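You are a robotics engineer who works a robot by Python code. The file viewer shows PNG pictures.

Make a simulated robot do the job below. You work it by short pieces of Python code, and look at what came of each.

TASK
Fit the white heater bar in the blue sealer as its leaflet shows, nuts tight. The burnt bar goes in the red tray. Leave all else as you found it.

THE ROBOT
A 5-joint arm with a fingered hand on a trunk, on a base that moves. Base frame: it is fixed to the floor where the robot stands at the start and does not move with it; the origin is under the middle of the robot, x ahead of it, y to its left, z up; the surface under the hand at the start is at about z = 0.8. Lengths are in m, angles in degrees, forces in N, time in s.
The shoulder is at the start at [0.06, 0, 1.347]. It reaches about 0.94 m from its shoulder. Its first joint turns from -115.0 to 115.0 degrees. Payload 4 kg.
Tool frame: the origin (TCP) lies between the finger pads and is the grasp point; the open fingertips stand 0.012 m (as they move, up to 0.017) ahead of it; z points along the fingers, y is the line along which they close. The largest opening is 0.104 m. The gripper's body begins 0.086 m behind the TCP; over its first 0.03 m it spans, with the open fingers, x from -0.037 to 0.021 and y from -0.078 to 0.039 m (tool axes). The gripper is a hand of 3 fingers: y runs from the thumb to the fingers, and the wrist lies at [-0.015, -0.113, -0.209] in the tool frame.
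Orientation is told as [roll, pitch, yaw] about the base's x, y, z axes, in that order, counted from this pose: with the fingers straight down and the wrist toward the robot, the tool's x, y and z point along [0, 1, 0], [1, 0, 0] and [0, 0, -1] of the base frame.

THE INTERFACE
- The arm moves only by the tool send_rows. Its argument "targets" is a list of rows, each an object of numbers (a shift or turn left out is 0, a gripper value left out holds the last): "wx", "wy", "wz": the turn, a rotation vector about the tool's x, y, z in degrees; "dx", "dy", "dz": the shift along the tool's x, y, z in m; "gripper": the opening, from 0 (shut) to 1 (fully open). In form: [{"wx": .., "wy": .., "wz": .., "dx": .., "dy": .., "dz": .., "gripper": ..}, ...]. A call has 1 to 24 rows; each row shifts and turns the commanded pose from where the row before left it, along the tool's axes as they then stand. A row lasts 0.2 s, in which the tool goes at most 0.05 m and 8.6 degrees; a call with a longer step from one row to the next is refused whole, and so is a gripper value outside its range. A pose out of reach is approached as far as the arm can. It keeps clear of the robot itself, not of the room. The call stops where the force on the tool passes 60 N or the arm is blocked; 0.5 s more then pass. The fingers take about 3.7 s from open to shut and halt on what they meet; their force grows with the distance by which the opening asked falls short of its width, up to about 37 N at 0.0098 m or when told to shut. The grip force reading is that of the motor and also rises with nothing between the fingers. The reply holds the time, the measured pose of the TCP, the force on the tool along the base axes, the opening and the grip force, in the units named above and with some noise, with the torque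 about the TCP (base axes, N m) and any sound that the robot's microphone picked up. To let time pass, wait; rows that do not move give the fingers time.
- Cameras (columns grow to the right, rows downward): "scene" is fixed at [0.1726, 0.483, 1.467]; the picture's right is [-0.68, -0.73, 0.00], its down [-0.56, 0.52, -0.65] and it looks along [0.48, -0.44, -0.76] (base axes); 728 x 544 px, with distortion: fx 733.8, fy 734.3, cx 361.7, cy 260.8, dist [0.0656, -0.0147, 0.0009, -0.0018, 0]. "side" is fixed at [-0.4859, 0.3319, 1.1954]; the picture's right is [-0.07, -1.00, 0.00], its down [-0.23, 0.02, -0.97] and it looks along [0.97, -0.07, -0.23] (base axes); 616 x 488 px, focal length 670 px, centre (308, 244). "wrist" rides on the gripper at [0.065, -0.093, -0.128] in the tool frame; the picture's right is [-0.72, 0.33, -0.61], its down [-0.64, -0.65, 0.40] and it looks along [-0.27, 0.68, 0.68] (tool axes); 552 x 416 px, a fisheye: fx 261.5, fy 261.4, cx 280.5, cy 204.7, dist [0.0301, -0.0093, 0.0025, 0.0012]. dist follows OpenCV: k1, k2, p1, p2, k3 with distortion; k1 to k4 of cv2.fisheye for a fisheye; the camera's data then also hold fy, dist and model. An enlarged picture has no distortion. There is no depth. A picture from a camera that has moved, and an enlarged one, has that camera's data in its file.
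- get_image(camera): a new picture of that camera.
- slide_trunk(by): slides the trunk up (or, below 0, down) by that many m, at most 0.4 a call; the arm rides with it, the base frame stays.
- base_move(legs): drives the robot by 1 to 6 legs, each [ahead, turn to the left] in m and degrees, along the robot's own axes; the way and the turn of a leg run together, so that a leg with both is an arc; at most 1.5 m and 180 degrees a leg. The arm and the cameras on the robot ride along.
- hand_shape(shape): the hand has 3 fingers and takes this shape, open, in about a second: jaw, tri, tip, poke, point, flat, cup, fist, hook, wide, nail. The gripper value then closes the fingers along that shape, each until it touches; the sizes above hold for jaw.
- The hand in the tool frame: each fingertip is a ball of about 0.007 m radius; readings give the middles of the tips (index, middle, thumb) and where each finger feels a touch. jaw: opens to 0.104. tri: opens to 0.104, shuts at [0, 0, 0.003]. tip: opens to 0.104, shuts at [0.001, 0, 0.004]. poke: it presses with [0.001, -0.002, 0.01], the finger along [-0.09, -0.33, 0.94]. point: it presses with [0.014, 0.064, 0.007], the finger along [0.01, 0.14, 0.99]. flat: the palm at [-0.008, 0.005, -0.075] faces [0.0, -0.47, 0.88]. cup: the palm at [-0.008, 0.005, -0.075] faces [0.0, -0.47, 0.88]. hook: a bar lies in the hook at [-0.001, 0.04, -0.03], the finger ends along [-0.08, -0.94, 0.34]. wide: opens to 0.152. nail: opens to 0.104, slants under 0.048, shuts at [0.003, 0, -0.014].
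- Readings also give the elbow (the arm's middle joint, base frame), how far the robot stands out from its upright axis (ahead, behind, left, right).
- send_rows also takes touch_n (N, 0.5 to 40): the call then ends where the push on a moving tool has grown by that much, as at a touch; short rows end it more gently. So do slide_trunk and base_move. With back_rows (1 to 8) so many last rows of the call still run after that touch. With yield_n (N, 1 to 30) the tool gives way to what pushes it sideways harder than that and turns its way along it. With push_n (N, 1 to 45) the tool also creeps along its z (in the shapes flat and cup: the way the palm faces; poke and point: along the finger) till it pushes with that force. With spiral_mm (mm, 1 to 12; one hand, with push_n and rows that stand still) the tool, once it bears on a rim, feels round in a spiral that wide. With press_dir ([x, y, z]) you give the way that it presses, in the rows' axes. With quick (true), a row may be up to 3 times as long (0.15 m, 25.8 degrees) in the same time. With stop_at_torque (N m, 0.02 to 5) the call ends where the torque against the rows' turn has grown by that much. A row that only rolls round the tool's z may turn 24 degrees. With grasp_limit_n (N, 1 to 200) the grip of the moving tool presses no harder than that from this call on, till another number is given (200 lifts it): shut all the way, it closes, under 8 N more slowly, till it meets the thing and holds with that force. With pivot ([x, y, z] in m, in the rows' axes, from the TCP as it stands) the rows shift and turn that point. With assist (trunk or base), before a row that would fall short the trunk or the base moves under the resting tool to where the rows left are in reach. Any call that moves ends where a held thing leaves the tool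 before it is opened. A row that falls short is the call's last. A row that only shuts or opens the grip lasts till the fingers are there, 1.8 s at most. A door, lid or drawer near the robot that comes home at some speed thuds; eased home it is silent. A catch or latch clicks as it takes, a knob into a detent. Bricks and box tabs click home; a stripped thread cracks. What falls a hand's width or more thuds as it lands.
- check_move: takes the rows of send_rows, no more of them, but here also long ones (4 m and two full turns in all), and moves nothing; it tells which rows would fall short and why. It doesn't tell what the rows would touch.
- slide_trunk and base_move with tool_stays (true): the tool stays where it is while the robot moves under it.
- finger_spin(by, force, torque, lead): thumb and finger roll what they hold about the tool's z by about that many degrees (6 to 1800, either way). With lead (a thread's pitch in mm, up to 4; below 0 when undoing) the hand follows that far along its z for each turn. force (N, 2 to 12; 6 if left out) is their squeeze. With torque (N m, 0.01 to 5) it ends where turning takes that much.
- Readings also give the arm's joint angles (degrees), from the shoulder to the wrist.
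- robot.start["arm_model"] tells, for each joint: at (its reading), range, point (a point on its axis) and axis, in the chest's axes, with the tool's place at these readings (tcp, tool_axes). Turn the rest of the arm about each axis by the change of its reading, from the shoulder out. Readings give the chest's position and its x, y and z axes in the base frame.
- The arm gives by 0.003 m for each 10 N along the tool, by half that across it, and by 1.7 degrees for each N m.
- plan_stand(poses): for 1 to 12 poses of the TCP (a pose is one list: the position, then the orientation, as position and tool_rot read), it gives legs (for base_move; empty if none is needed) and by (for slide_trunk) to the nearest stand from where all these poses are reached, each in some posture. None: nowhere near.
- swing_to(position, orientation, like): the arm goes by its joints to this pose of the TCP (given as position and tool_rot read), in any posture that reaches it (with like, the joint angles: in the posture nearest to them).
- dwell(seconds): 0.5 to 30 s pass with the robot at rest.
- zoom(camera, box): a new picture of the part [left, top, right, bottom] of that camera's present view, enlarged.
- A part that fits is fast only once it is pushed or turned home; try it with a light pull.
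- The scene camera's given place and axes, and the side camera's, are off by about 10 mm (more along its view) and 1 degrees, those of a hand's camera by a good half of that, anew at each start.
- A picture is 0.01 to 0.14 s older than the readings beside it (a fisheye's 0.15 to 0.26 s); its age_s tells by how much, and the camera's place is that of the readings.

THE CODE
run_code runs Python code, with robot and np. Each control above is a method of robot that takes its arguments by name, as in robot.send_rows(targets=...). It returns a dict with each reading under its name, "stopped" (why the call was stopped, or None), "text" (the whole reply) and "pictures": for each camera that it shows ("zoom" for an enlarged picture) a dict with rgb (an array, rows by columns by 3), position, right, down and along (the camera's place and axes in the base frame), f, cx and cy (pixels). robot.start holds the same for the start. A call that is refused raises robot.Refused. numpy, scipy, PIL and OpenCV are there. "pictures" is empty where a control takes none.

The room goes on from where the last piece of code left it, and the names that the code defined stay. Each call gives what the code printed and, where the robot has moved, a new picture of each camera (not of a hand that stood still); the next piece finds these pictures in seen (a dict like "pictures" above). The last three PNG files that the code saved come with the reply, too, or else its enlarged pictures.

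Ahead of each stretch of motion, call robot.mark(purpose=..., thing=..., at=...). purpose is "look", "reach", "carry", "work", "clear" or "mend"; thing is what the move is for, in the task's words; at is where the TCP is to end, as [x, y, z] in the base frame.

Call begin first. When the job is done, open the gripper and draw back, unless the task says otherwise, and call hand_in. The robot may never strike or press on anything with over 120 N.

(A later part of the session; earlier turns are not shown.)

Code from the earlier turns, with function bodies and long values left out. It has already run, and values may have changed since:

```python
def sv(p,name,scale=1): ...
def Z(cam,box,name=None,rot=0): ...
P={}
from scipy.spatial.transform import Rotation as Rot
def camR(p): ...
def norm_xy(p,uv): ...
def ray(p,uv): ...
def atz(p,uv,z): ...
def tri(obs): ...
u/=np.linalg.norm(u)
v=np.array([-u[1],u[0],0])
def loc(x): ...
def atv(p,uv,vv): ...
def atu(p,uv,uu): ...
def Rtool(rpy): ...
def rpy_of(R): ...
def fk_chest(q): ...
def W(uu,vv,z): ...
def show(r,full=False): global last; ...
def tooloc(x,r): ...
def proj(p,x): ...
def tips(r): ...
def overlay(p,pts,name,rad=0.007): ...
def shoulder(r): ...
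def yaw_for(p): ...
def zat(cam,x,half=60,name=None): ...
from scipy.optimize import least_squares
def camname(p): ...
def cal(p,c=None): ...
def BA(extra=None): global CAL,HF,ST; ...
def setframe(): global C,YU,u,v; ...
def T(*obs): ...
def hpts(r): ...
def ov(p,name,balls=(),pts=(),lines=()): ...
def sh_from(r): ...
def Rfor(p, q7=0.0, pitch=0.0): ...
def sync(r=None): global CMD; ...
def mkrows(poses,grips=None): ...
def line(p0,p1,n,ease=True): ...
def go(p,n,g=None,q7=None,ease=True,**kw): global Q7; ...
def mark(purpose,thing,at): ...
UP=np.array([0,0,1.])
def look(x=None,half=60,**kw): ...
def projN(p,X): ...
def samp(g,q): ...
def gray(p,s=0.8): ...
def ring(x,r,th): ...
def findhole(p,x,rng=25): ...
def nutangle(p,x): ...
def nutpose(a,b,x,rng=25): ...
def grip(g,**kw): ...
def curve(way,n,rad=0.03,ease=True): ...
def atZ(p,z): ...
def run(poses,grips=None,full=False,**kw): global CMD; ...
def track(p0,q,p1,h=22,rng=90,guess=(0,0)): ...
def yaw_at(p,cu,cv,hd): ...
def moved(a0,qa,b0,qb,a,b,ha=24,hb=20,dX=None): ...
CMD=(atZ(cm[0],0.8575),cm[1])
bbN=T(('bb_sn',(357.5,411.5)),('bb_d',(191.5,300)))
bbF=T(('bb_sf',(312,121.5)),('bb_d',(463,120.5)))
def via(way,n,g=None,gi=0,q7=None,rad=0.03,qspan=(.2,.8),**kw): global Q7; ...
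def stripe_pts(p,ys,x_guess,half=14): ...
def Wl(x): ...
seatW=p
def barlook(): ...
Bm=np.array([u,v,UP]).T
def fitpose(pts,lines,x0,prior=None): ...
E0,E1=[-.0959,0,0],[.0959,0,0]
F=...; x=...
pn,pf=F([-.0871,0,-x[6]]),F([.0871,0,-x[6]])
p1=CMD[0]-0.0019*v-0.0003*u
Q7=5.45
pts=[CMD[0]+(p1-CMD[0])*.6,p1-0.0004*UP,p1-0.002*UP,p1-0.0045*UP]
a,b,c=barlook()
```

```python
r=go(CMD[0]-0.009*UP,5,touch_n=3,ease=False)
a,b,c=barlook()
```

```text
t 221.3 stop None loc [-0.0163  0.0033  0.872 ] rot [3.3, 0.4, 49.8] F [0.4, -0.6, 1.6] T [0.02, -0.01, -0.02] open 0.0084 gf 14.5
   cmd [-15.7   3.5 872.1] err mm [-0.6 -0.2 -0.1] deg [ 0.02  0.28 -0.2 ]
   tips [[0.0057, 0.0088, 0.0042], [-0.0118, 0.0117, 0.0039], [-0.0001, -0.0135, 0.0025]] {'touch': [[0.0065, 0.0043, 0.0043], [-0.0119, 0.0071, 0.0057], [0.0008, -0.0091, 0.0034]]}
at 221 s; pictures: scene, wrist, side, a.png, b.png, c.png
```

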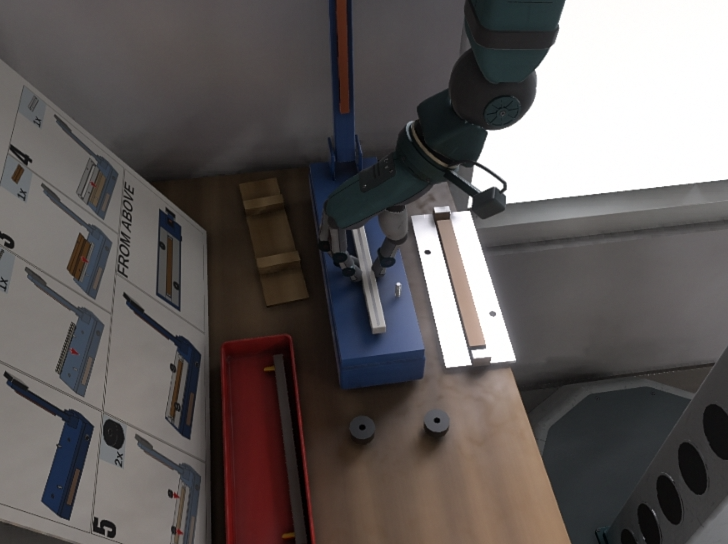

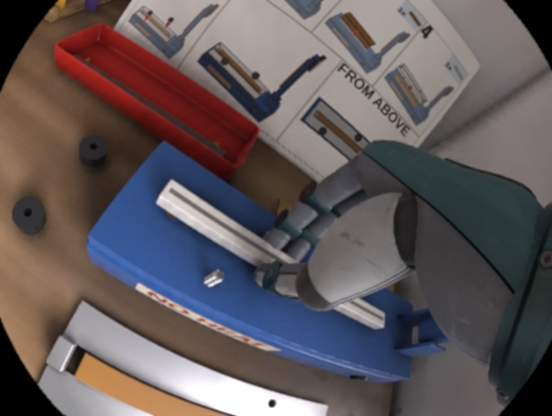

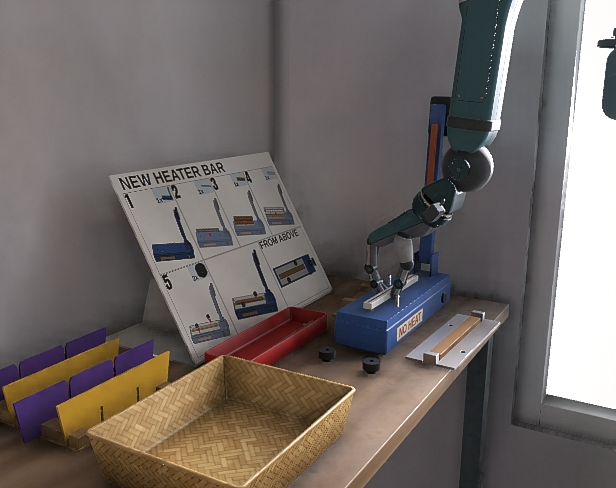

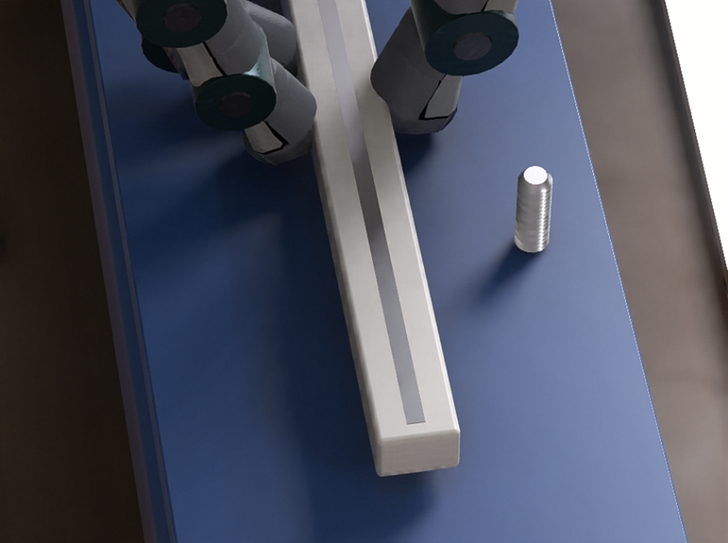

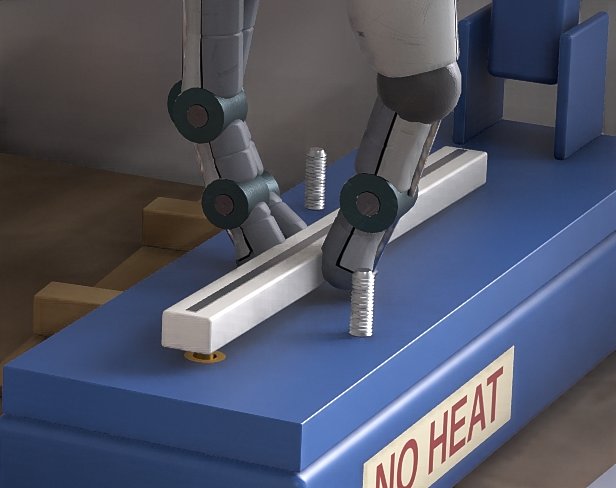

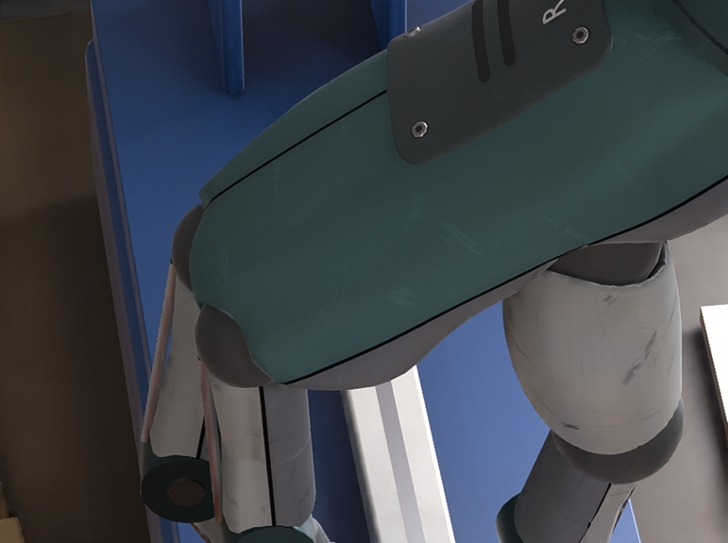

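```python
mark('clear','white heater bar',CMD[0]+0.02*UP)
r=grip(0.25)
a=Z('scene',[320,260,440,350],'a.png');b=Z('side',[336,255,440,337],'b.png')
P['pk_s']=Z('scene',[400,195,530,375],'c.png')
```

```text
t 222.4 stop None loc [-0.0158  0.0041  0.8701] rot [3.4, 0.3, 49.8] F [-0.6, 0.0, 0.1] T [0.02, -0.01, -0.01] open 0.0254 gf 0.1
   cmd [-15.7   3.5 872.1] err mm [-0.1  0.6 -2. ] deg [ 0.12  0.18 -0.2 ]
   tips [[0.0059, 0.0203, 0.0041], [-0.0107, 0.0203, 0.0031], [-0.0003, -0.0208, 0.0031]] {'mean force': [-0.25, -0.24, 0.34], 'touch': [None, [-0.015, 0.019, 0.0128], None]}
at 222 s; pictures: scene, wrist, side, a.png, b.png, c.png
```

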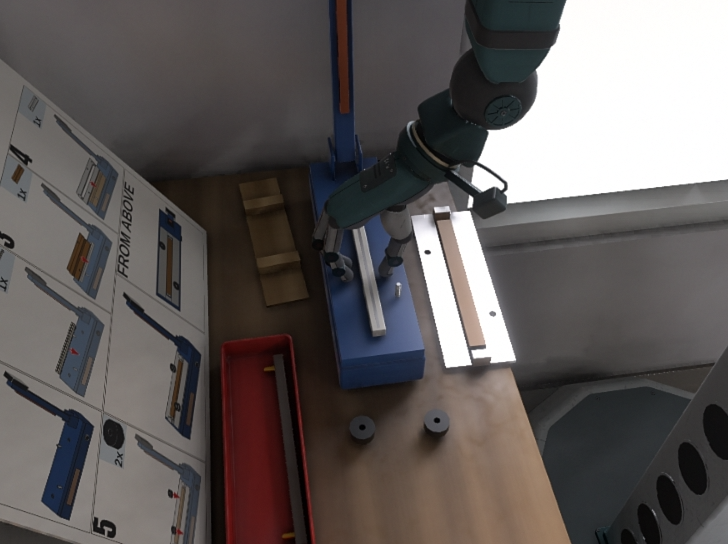

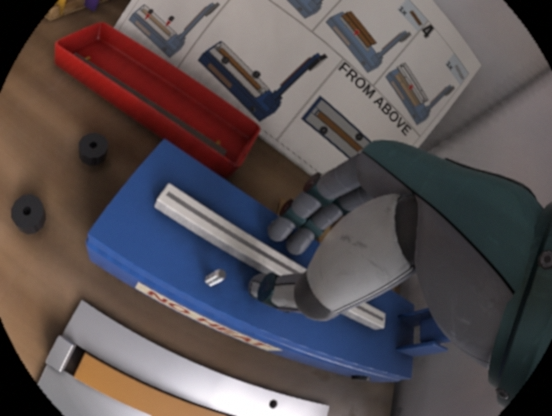

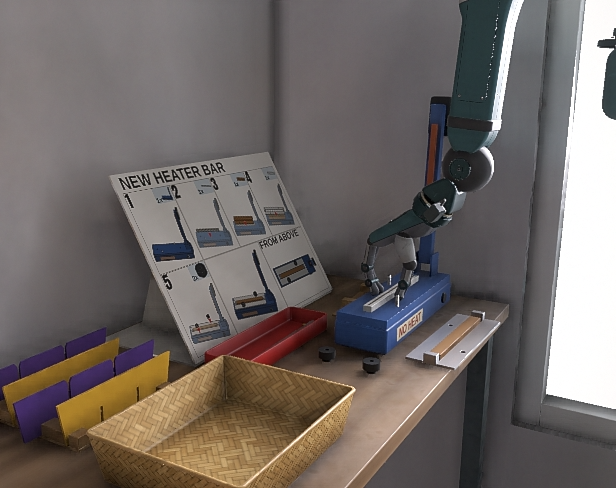

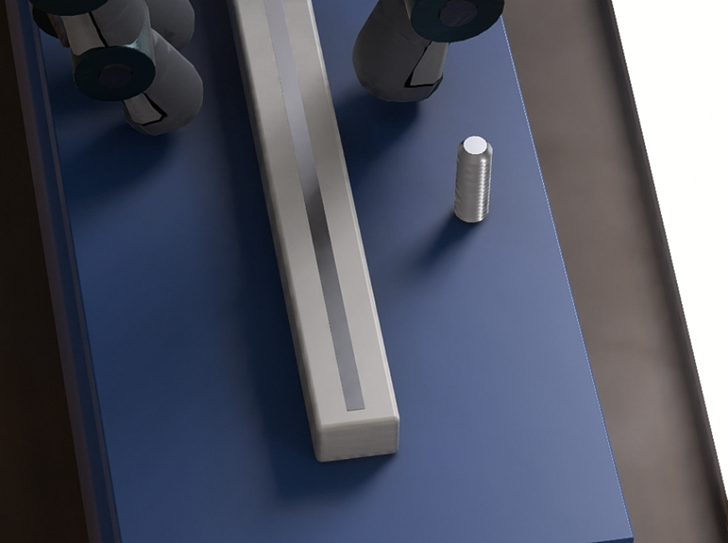

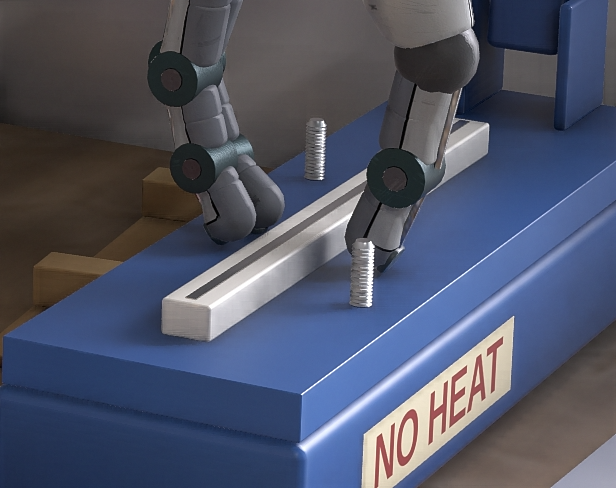

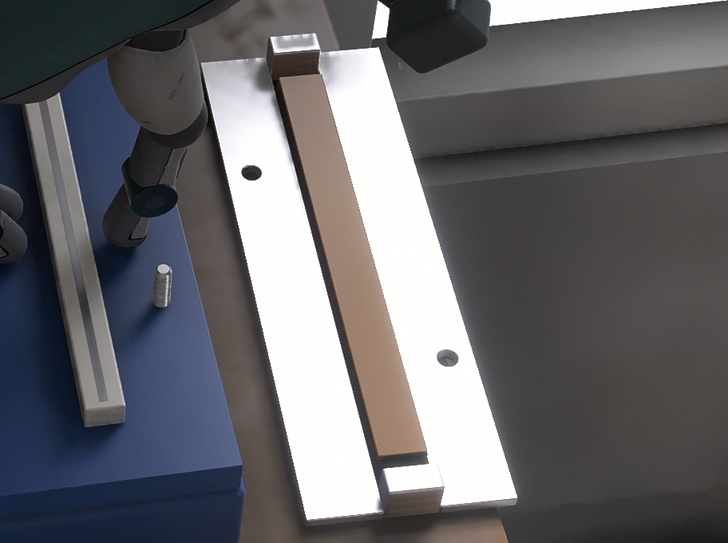

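```python
print('near',T((a,(355,409.5)),(b,(191,299))),'was',bbN[0],'far',loc(atu(cal(b),(465,120),0.0962)),'was',bbF[0])
P['pk_n']=Z('scene',[415,285,535,375],'a.png');P['pk_f']=Z('scene',[390,195,510,285],'b.png');P['pk_d']=Z('side',[400,298,504,380],'c.png')
```

```text
near (array([-0.0954,  0.0006,  0.8687]), [0.0001, 0.0001]) was [-0.0958  0.0002  0.8686] far [ 0.0962 -0.0004  0.869 ] was [0.096  0.0001 0.8688]
at 222 s; pictures: a.png, b.png, c.png
```

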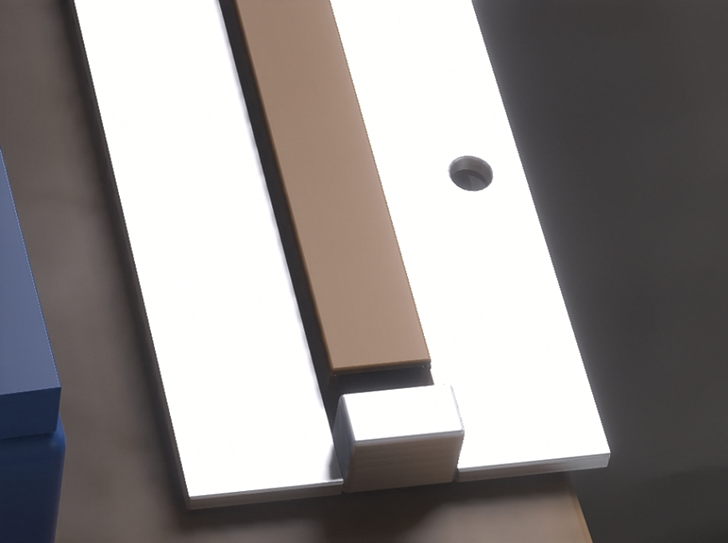

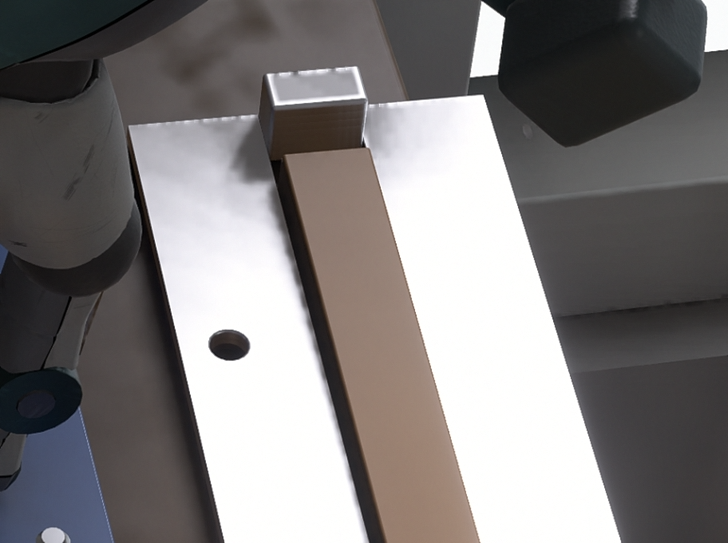

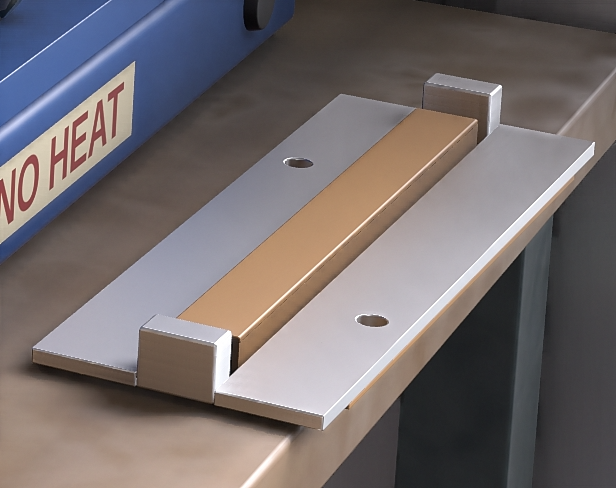

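```python
FL,FW=0.1124,0.0377
HA,HB=[-.0495,-.0278,0],[.0495,.0278,0]
xf,Ff=fitpose([('pk_n',(608,453),[-FL,-FW,0]),('pk_d',(323,416),[-FL,-FW,0]),('pk_n',(190,497),[-FL,FW,0]),('pk_d',(33,348),[-FL,FW,0]),('pk_f',(129,126),[FL,FW,0]),('pk_d',(340,94.5),[FL,FW,0]),('pk_f',(484,95),[FL,-FW,0]),('pk_d',(594,142),[FL,-FW,0]),
 ('pk_n',(470.5,173),HA),('pk_d',(371.5,320),HA),('pk_f',(229,344.5),HB),('pk_d',(298,162.5),HB)],[],np.r_[0,-.11,.806,0,0,0])
CL,CW=0.094,0.009
xc,Fc=fitpose([('pk_n',(430,360),[-CL,-CW,0]),('pk_d',(240,337),[-CL,-CW,0]),('pk_n',(332,369),[-CL,CW,0]),('pk_f',(285,154.5),[CL,CW,0]),('pk_d',(416,108.5),[CL,CW,0]),('pk_f',(370,147.5),[CL,-CW,0]),('pk_d',(477,119.5),[CL,-CW,0])],[],np.r_[0,-.11,.813,0,0,0],prior=lambda x:[(x[3]-xf[3])*1000])
x0c,_=fitpose([('s2',(406,349),[-CL,-CW,0]),('d2',(257,298),[-CL,-CW,0]),('s2',(312,359),[-CL,CW,0]),('s1',(279,196),[CL,CW,0]),('d2',(464,113),[CL,CW,0]),('s1',(362,188),[CL,-CW,0]),('d2',(525,122),[CL,-CW,0])],[],np.r_[0,0,.87,0,0,0],prior=lambda x:[x[3]*1000])
print('pinch joints, first stack lift',T(('nc_s',(578,358)),('nc_d',(413,319)))[0],T(('nc_s',(193,405)),('nc_d',(187,296)))[0])
print('frame then',loc(atv(cal('nc_d'),(266,477),-0.0387)),loc(atv(cal('nc_d'),(565,261),-0.0387)))
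```

```text
pose mm [  -0.79 -110.66  806.02] deg [ 0.07  0.07 -1.89] [] res [ 2.1  0.   0.9 -0.3 -2.2 -0.7 -0.6 -0.1 -1.  -0.6  0.3 -0.7  0.3 -0.1
  0.4 -0.1  0.   0.7  0.3  0.5 -0.1  1.  -0.   0.6]
pose mm [  -0.77 -110.75  812.86] deg [ 0.07  0.24 -1.92] [] res [ 1.3 -0.3 -0.7 -0.3 -0.7  0.7 -1.3  0.   0.5 -0.1  0.3 -0.4  0.9  0.5
  0.1]
pose mm [ -0.05  -0.2  870.83] deg [ 0.    0.24 -0.03] [] res [ 1.8 -1.2 -0.8  0.3 -1.4  0.9 -0.2  0.2  1.4  0.3  0.3 -0.7 -1.5  0.2
  0.1]
pinch joints, first stack lift [-0.0089 -0.0374  0.8781] [-0.0052  0.0306  0.873 ]
frame then [-0.1109 -0.0387  0.8645] [ 0.1131 -0.0387  0.8636]
at 222 s; pictures: none, as the robot has not moved
```

```python
gP=W(0.0018,-0.1092,0.7995)
mark('reach','cover with frame',gP)
r=via([atZ(CMD[0],0.897),atZ(gP,0.892)],9,rad=0.025,q7=-3.5)
r=show(robot.hand_shape(shape='nail'))
r=go(atZ(gP,0.872),11,g=0.26,ease=False)
if abs(r['opening']-0.027)>0.004: r=grip(0.26)
r=go(gP+0.012*UP,7)
a,b=look(W(0,-0.11,0.825),60)
```

```text
t 224.5 stop None loc [-0.0003 -0.1095  0.8905] rot [-2.0, -0.3, 54.9] F [-1.0, -0.4, -0.7] T [-0.01, -0.01, -0.01] open 0.0259 gf 0.1
   cmd [   1.8 -109.2  892. ] err mm [-2.1 -0.3 -1.5] deg [ 0.11 -0.35 -0.01]
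   tips [[0.0059, 0.0203, 0.0041], [-0.0108, 0.0207, 0.0042], [-0.0003, -0.0208, 0.0031]] {}
t 225.4 stop None loc [-0.0002 -0.1092  0.8904] rot [-2.0, -0.2, 54.9] F [-0.1, 0.1, 0.2] T [0.04, 0.01, -0.02] open 0.0951 gf 0.1
t 228.2 stop None loc [-0.0003 -0.1089  0.8694] rot [-2.2, 0.0, 55.0] F [0.2, -0.1, -0.4] T [0.0, 0.0, 0.01] open 0.0284 gf 0.1
   cmd [   1.8 -109.2  872. ] err mm [-2.1  0.3 -2.6] deg [-0.09 -0.05  0.09]
   tips [[0.0019, 0.0213, -0.0146], [-0.0095, -0.0036, -0.0475], [0.0028, -0.0208, -0.0151]] {}
t 229.9 stop None loc [ 0.0014 -0.11    0.8102] rot [-2.2, 0.1, 55.0] F [0.5, -0.8, -0.5] T [0.01, 0.0, 0.02] open 0.0284 gf 0.1
   cmd [   1.8 -109.2  811.5] err mm [-0.4 -0.8 -1.3] deg [-0.09  0.05  0.09]
   tips [[0.0019, 0.0213, -0.0146], [-0.0095, -0.0036, -0.0475], [0.0028, -0.0208, -0.0151]] {}
at 230 s; pictures: scene, wrist, side, a.png, b.png
```

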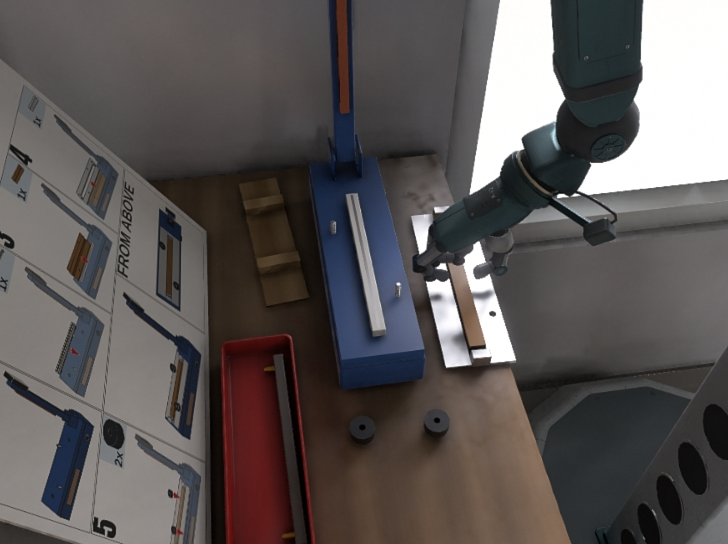

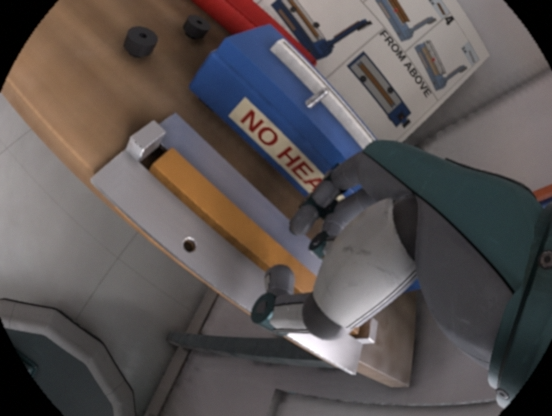

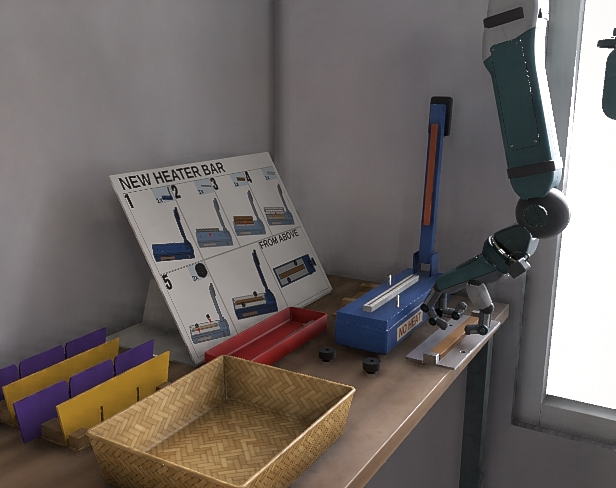

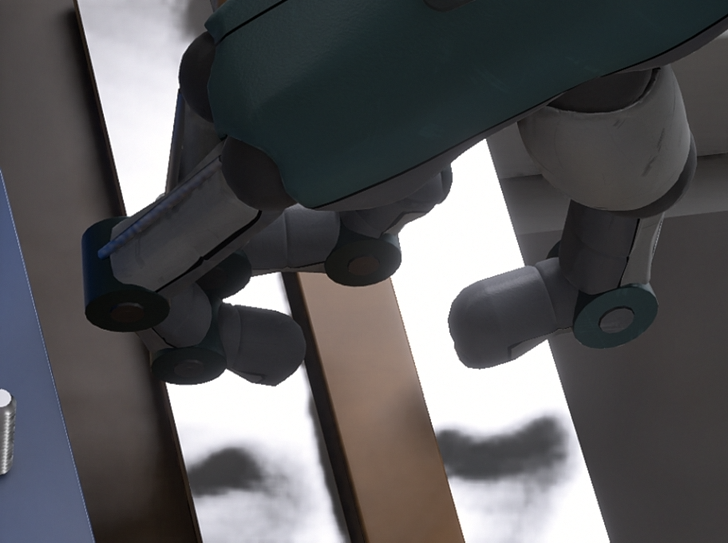

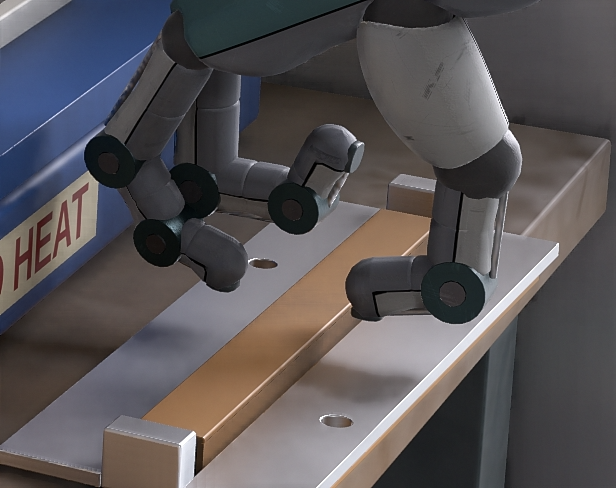

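```python
tj=T((a,(616,320)),(b,(452,294)));ij=T((a,(188,367)),(b,(156,244)));m=(tj[0]+ij[0])/2;print(tj,ij,m)
a0,b0=a,b
gP=CMD[0]+(-0.0099-m[0])*u+(-0.1136-m[1])*v+(0.8765-0.8638+0.806-m[2])*UP;print(loc(gP))
r=go(gP,5,touch_n=2.5)
a,b=look(W(0,-0.11,0.825),60)
d=moved(a0,(616,320),b0,(452,294),a,b,dX=-0.012*UP);d2=moved(a0,(188,367),b0,(156,244),a,b,dX=-0.012*UP)
```

```text
(array([-0.0121, -0.1537,  0.8308]), [0.0, 0.0]) (array([-0.0091, -0.0729,  0.8283]), [0.0, 0.0]) [-0.0106 -0.1133  0.8296]
[ 0.0025 -0.1095  0.8006]
t 231.2 stop None loc [ 0.0012 -0.1096  0.8016] rot [-2.1, 0.1, 54.8] F [0.1, -0.5, -0.4] T [0.0, -0.01, 0.0] open 0.0284 gf 0.0
   cmd [   2.5 -109.5  800.6] err mm [-1.3 -0.1  1. ] deg [ 0.01  0.05 -0.02]
   tips [[0.0019, 0.0213, -0.0146], [-0.0095, -0.0036, -0.0475], [0.0028, -0.0208, -0.0151]] {}
moved mm [  0.35   0.68 -10.31] 0.93 0.83 [0.0, 0.0] now [ -11.7 -153.   820.5]
moved mm [-14.43  -2.67  -5.75] 0.93 0.98 [0.0018, 0.0018] now [-23.5 -75.6 822.6]
at 231 s; pictures: scene, wrist, side, a.png, b.png
```

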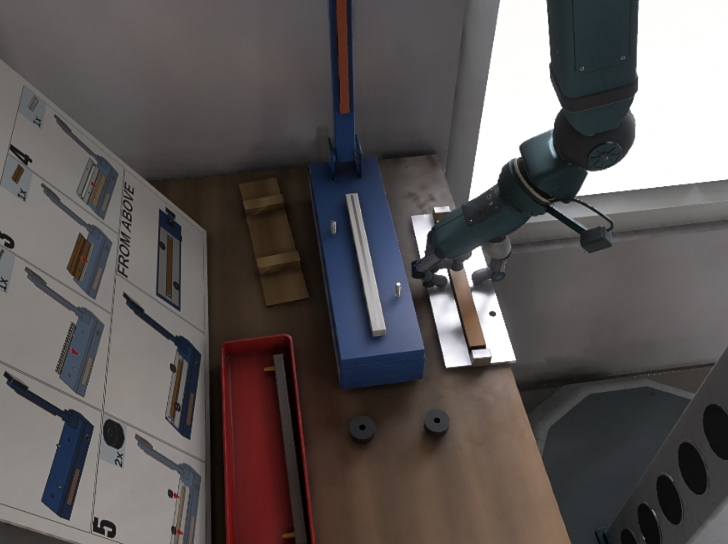

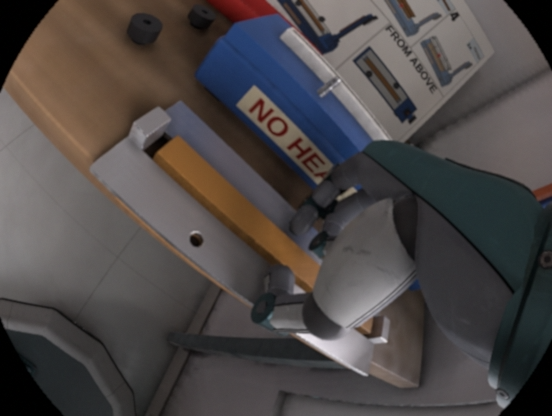

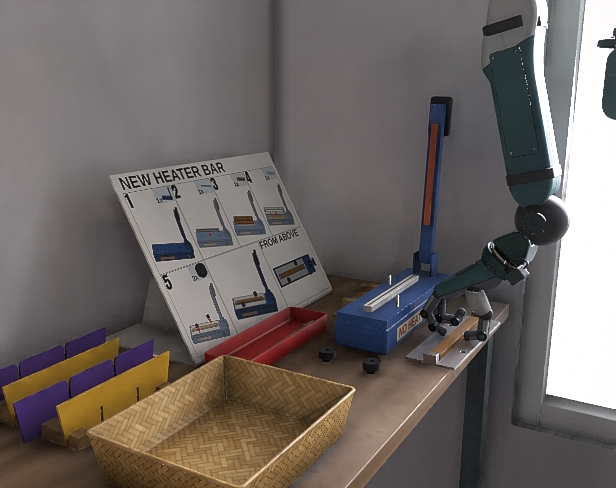

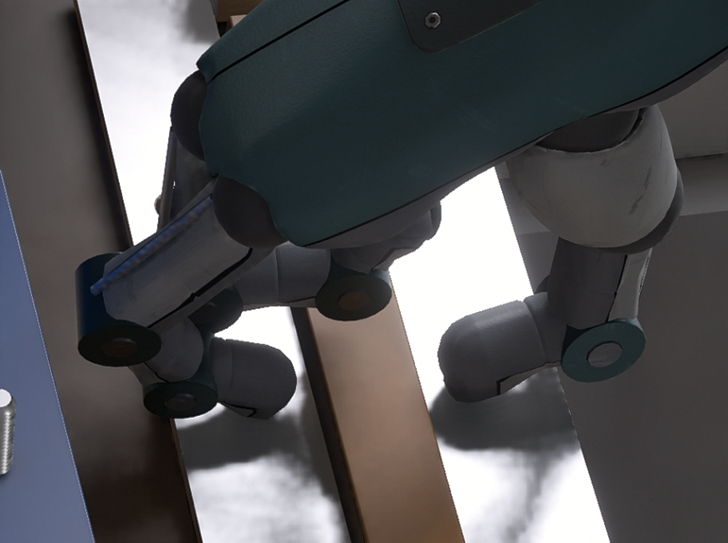

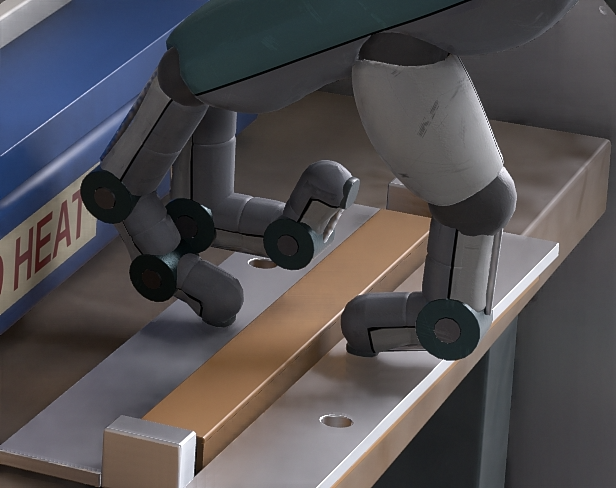

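```python
Rfor0=Rfor;PITCH=0.
def Rfor(p,q7=0.): return Rfor0(p,q7,PITCH)
PITCH=-1.2
r=go(CMD[0]+0.0003*u-0.0006*v-0.0008*UP,2)
r=grip(0.0,grasp_limit_n=9)
a,b=look(W(0,-0.11,0.825),60);Z('wrist',[230,190,340,320],'c.png')
```

```text
t 231.8 stop None loc [ 0.0014 -0.1094  0.7987] rot [-2.2, -1.0, 54.8] F [0.0, 0.1, -0.3] T [0.01, -0.01, 0.0] open 0.0284 gf 0.1
   cmd [   2.8 -110.1  799.8] err mm [-1.3  0.7 -1.1] deg [-0.04  0.15  0.03]
   tips [[0.0019, 0.0213, -0.0146], [-0.0095, -0.0036, -0.0475], [0.0028, -0.0208, -0.0151]] {}
t 233.3 stop None loc [ 0.0013 -0.1101  0.7989] rot [-2.2, -1.0, 54.8] F [0.4, 0.1, 1.8] T [-0.02, -0.01, 0.03] open 0.0142 gf 9.1
   cmd [   2.8 -110.1  799.8] err mm [-1.5 -0.  -0.9] deg [-0.04  0.15  0.03]
   tips [[0.0023, 0.0143, -0.0141], [-0.0086, -0.004, -0.0522], [0.0032, -0.0149, -0.0149]] {'mean force': [0.2, 0.31, 0.23], 'touch': [[0.0, 0.009, -0.0101], None, [0.0001, -0.0102, -0.01]]}
at 233 s; pictures: scene, wrist, side, a.png, b.png, c.png
```

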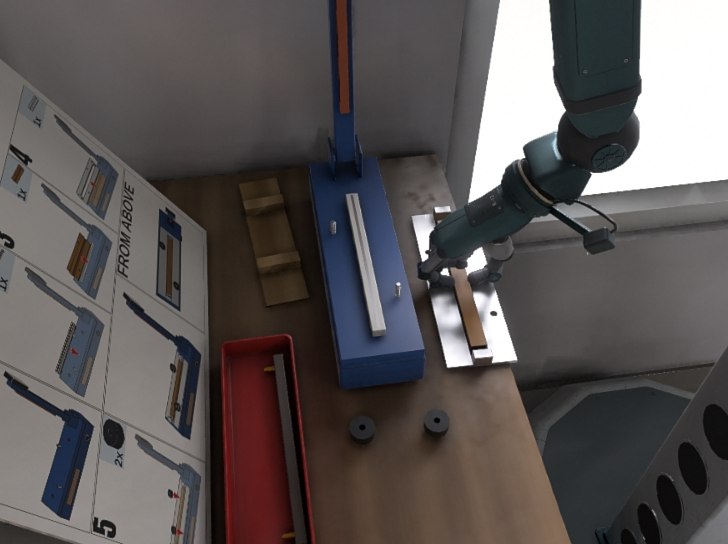

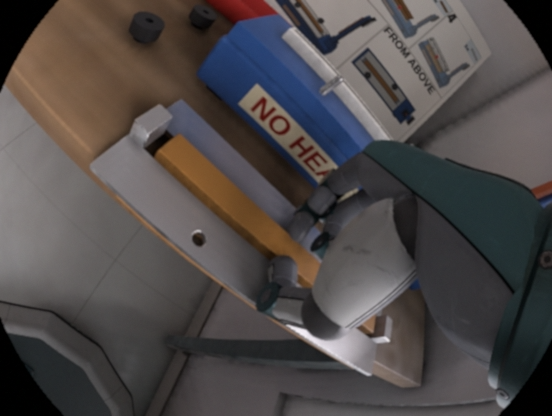

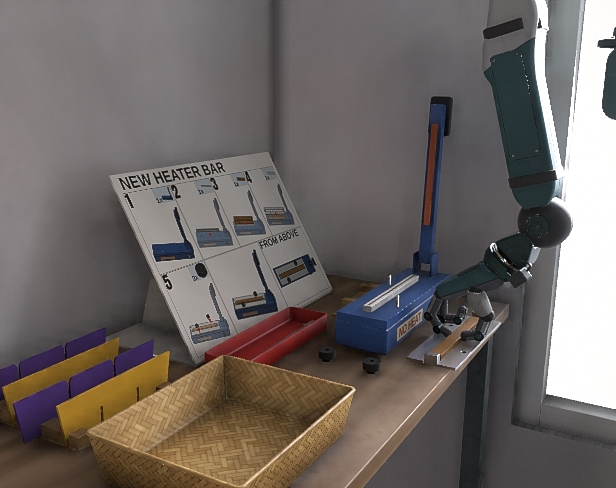

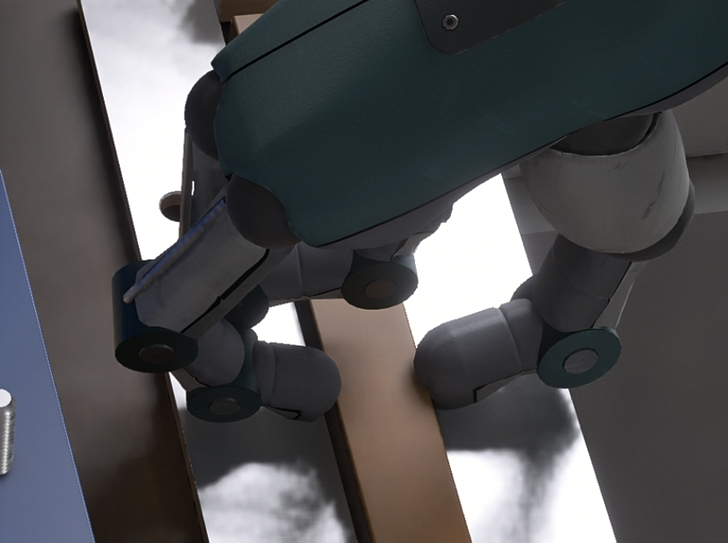

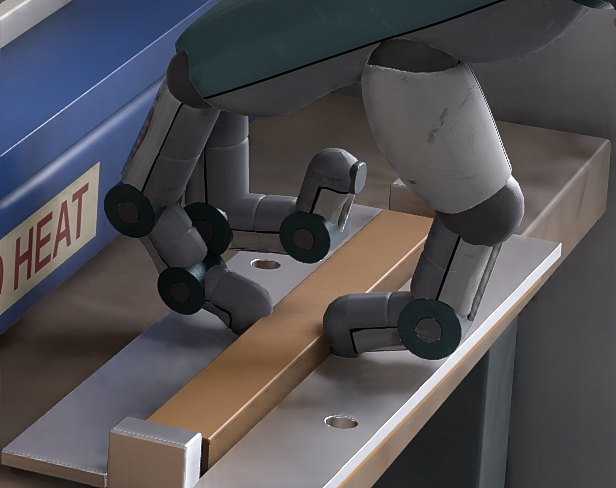

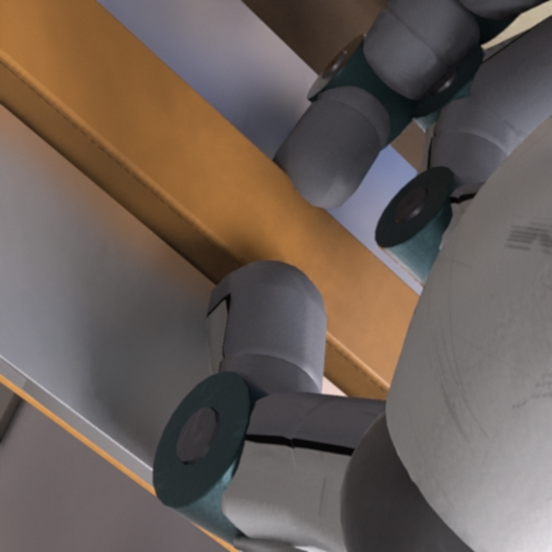

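```python
print('joints',T((a,(580,361)),(b,(428,331)))[0],T((a,(225,407)),(b,(179,292)))[0],'holeA',loc(atz(cal(b),(341,422),0.806)))
seatS=W(0.003,0.0015,0.859)
mark('carry','cover with frame',seatS)
r=go(CMD[0]+0.014*UP,4,g=0.0,grasp_limit_n=16)
a=Z('scene',[400,195,530,375],'a.png');b=Z('side',[400,293,504,375],'b.png');Z('wrist',[230,190,340,320],'c.png')
```

```text
joints [-0.012  -0.1483  0.8196] [-0.0103 -0.0805  0.8166] holeA [-0.0508 -0.1379  0.806 ]
t 234.4 stop None loc [ 0.0014 -0.1114  0.8119] rot [-2.2, -1.0, 54.8] F [-0.1, 0.1, -2.4] T [0.0, -0.04, 0.01] open 0.0125 gf 16.0
   cmd [   2.8 -110.1  813.8] err mm [-1.3 -1.3 -1.9] deg [-0.04  0.15  0.03]
   tips [[0.0031, 0.0128, -0.0129], [-0.009, -0.0033, -0.0584], [0.0032, -0.0149, -0.0149]] {'touch': [[-0.0008, 0.0081, -0.0087], None, [0.0001, -0.0102, -0.0091]]}
at 234 s; pictures: scene, wrist, side, a.png, b.png, c.png
```

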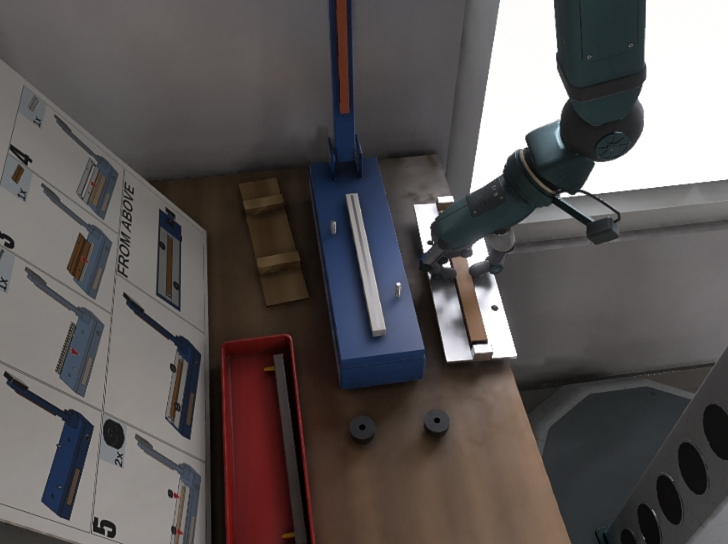

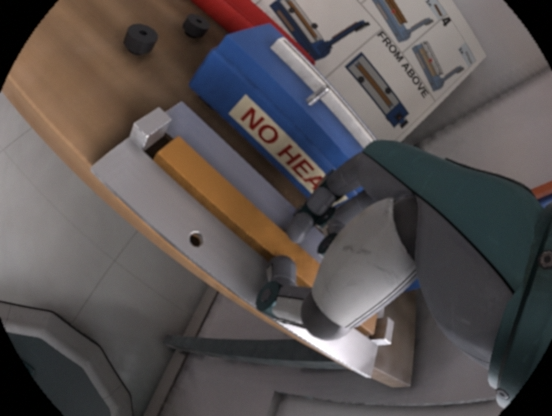

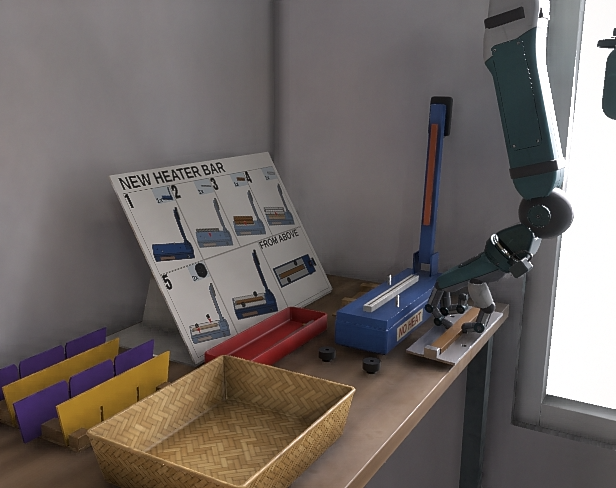

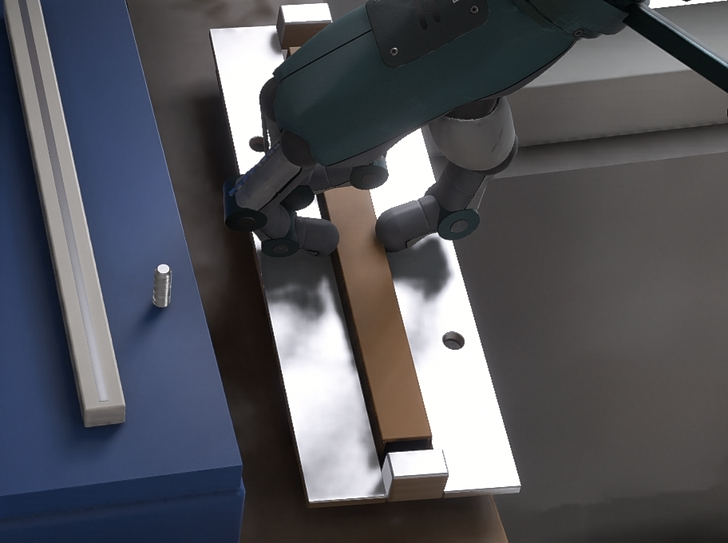

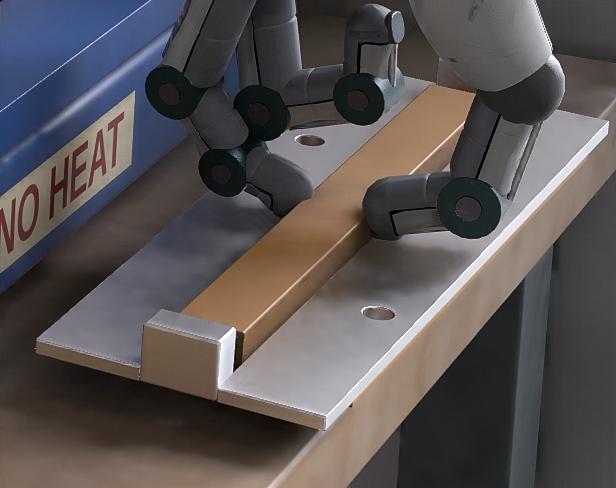

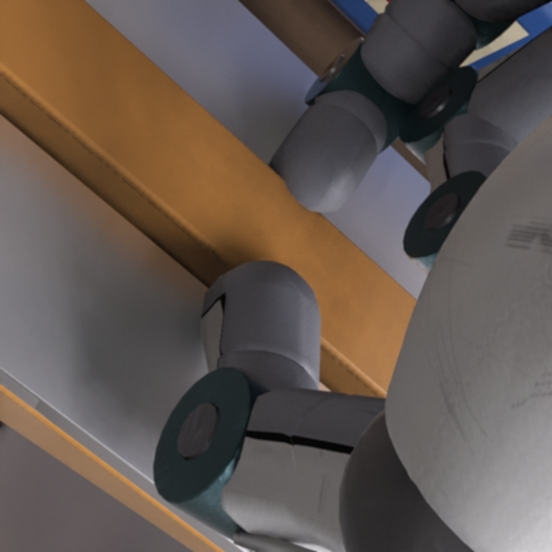

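```python
NR,NL,FRr,FLl=[-FL,-FW,0],[-FL,FW,0],[FL,-FW,0],[FL,FW,0]
xf,Ff=fitpose([(a,(520,487),NR),(b,(326,416),NR),(a,(308,502),NL),(b,(36,340),NL),(a,(210,29),FLl),(b,(608,121),FRr),(a,(453.5,340.5),HA),(b,(378,312.5),HA),(b,(310,140),HB)],[],np.r_[0,-.11,.816,0,0,0])
Rs=Bm@Rot.from_euler('xyz',xf[3:6]).as_matrix();inR=CMD[1].T@Rs;inP=CMD[1].T@(Wl(xf[:3])-CMD[0])
for q in(-3.5,-4,-4.5):
  for pt in(-1.2,1.5,3):
    p=seatS
    for _ in range(4): R=Rfor0(p,q,pt);p=W(0,0,0.8638)-R@inP
    print(q,pt,loc(p),Rot.from_matrix(Bm.T@R@inR).as_euler('xyz',degrees=True))
```

```text
pose mm [  -0.44 -112.18  818.95] deg [ 1.89 -2.13 -2.63] [] res [ 0.7 -1.1 -0.1  0.4  0.2 -0.3 -0.2 -0.5 -0.   0.1  0.7 -0.7 -0.1  0.5
 -0.4  0.7 -0.6  0.6]
-3.5 -1.2 [0.0032 0.0021 0.8587] [ 1.8895 -2.1298 -1.7613]
-3.5 1.5 [0.0032 0.0019 0.8586] [-0.8112 -2.0554 -1.6627]
-3.5 3 [0.0031 0.0018 0.8585] [-2.3116 -2.012  -1.6095]
-4 -1.2 [0.0032 0.0022 0.8587] [ 1.8802 -2.4389 -1.3338]
-4 1.5 [0.0032 0.0019 0.8586] [-0.8205 -2.3456 -1.2211]
-4 3 [0.0032 0.0018 0.8586] [-2.3208 -2.2915 -1.1604]
-4.5 -1.2 [0.0032 0.0022 0.8587] [ 1.8688 -2.7479 -0.9061]
-4.5 1.5 [0.0032 0.0019 0.8586] [-0.8319 -2.6358 -0.7792]
-4.5 3 [0.0032 0.0018 0.8586] [-2.332  -2.5709 -0.7111]
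at 234 s; pictures: none, as the robot has not moved
```

```python
def via2(way,n,q7,pitch,rad=0.03,qspan=(.2,.8),**kw):
    global Q7,PITCH
    pts=curve([CMD[0]]+list(way),n,rad);t=np.clip((np.linspace(0,1,n+1)[1:]-qspan[0])/(qspan[1]-qspan[0]),0,1)
    poses=[(x,Rfor0(x,Q7+(q7-Q7)*s,PITCH+(pitch-PITCH)*s)) for x,s in zip(pts,t)];Q7,PITCH=q7,pitch
    return run(poses,**kw)
seatS=W(0.0030,0.0019,0.8586)
r=via2([atZ(CMD[0],0.897),atZ(seatS,0.897),atZ(seatS,0.886)],14,-5.1,1.2,rad=[0.02,0.01])
def stacklook(): return Z('scene',[305,245,440,346],'a.png'),Z('side',[336,243,448,332],'b.png'),Z('scene',[290,165,410,255],'c.png')
a,b,c=stacklook()
```

```text
t 237.5 stop None loc [0.0022 0.0014 0.8858] rot [-2.7, 1.4, 56.8] F [-0.3, 0.0, -1.8] T [0.03, -0.03, -0.01] open 0.0124 gf 15.7
   cmd [  3.    1.9 886. ] err mm [-0.8 -0.5 -0.2] deg [ 0.28  0.09 -0.24]
   tips [[0.0031, 0.0128, -0.0129], [-0.009, -0.0033, -0.0584], [0.0032, -0.0149, -0.0149]] {'touch': [[-0.0006, 0.0073, -0.0086], None, [0.0002, -0.0097, -0.0092]]}
at 238 s; pictures: scene, wrist, side, a.png, b.png, c.png
```

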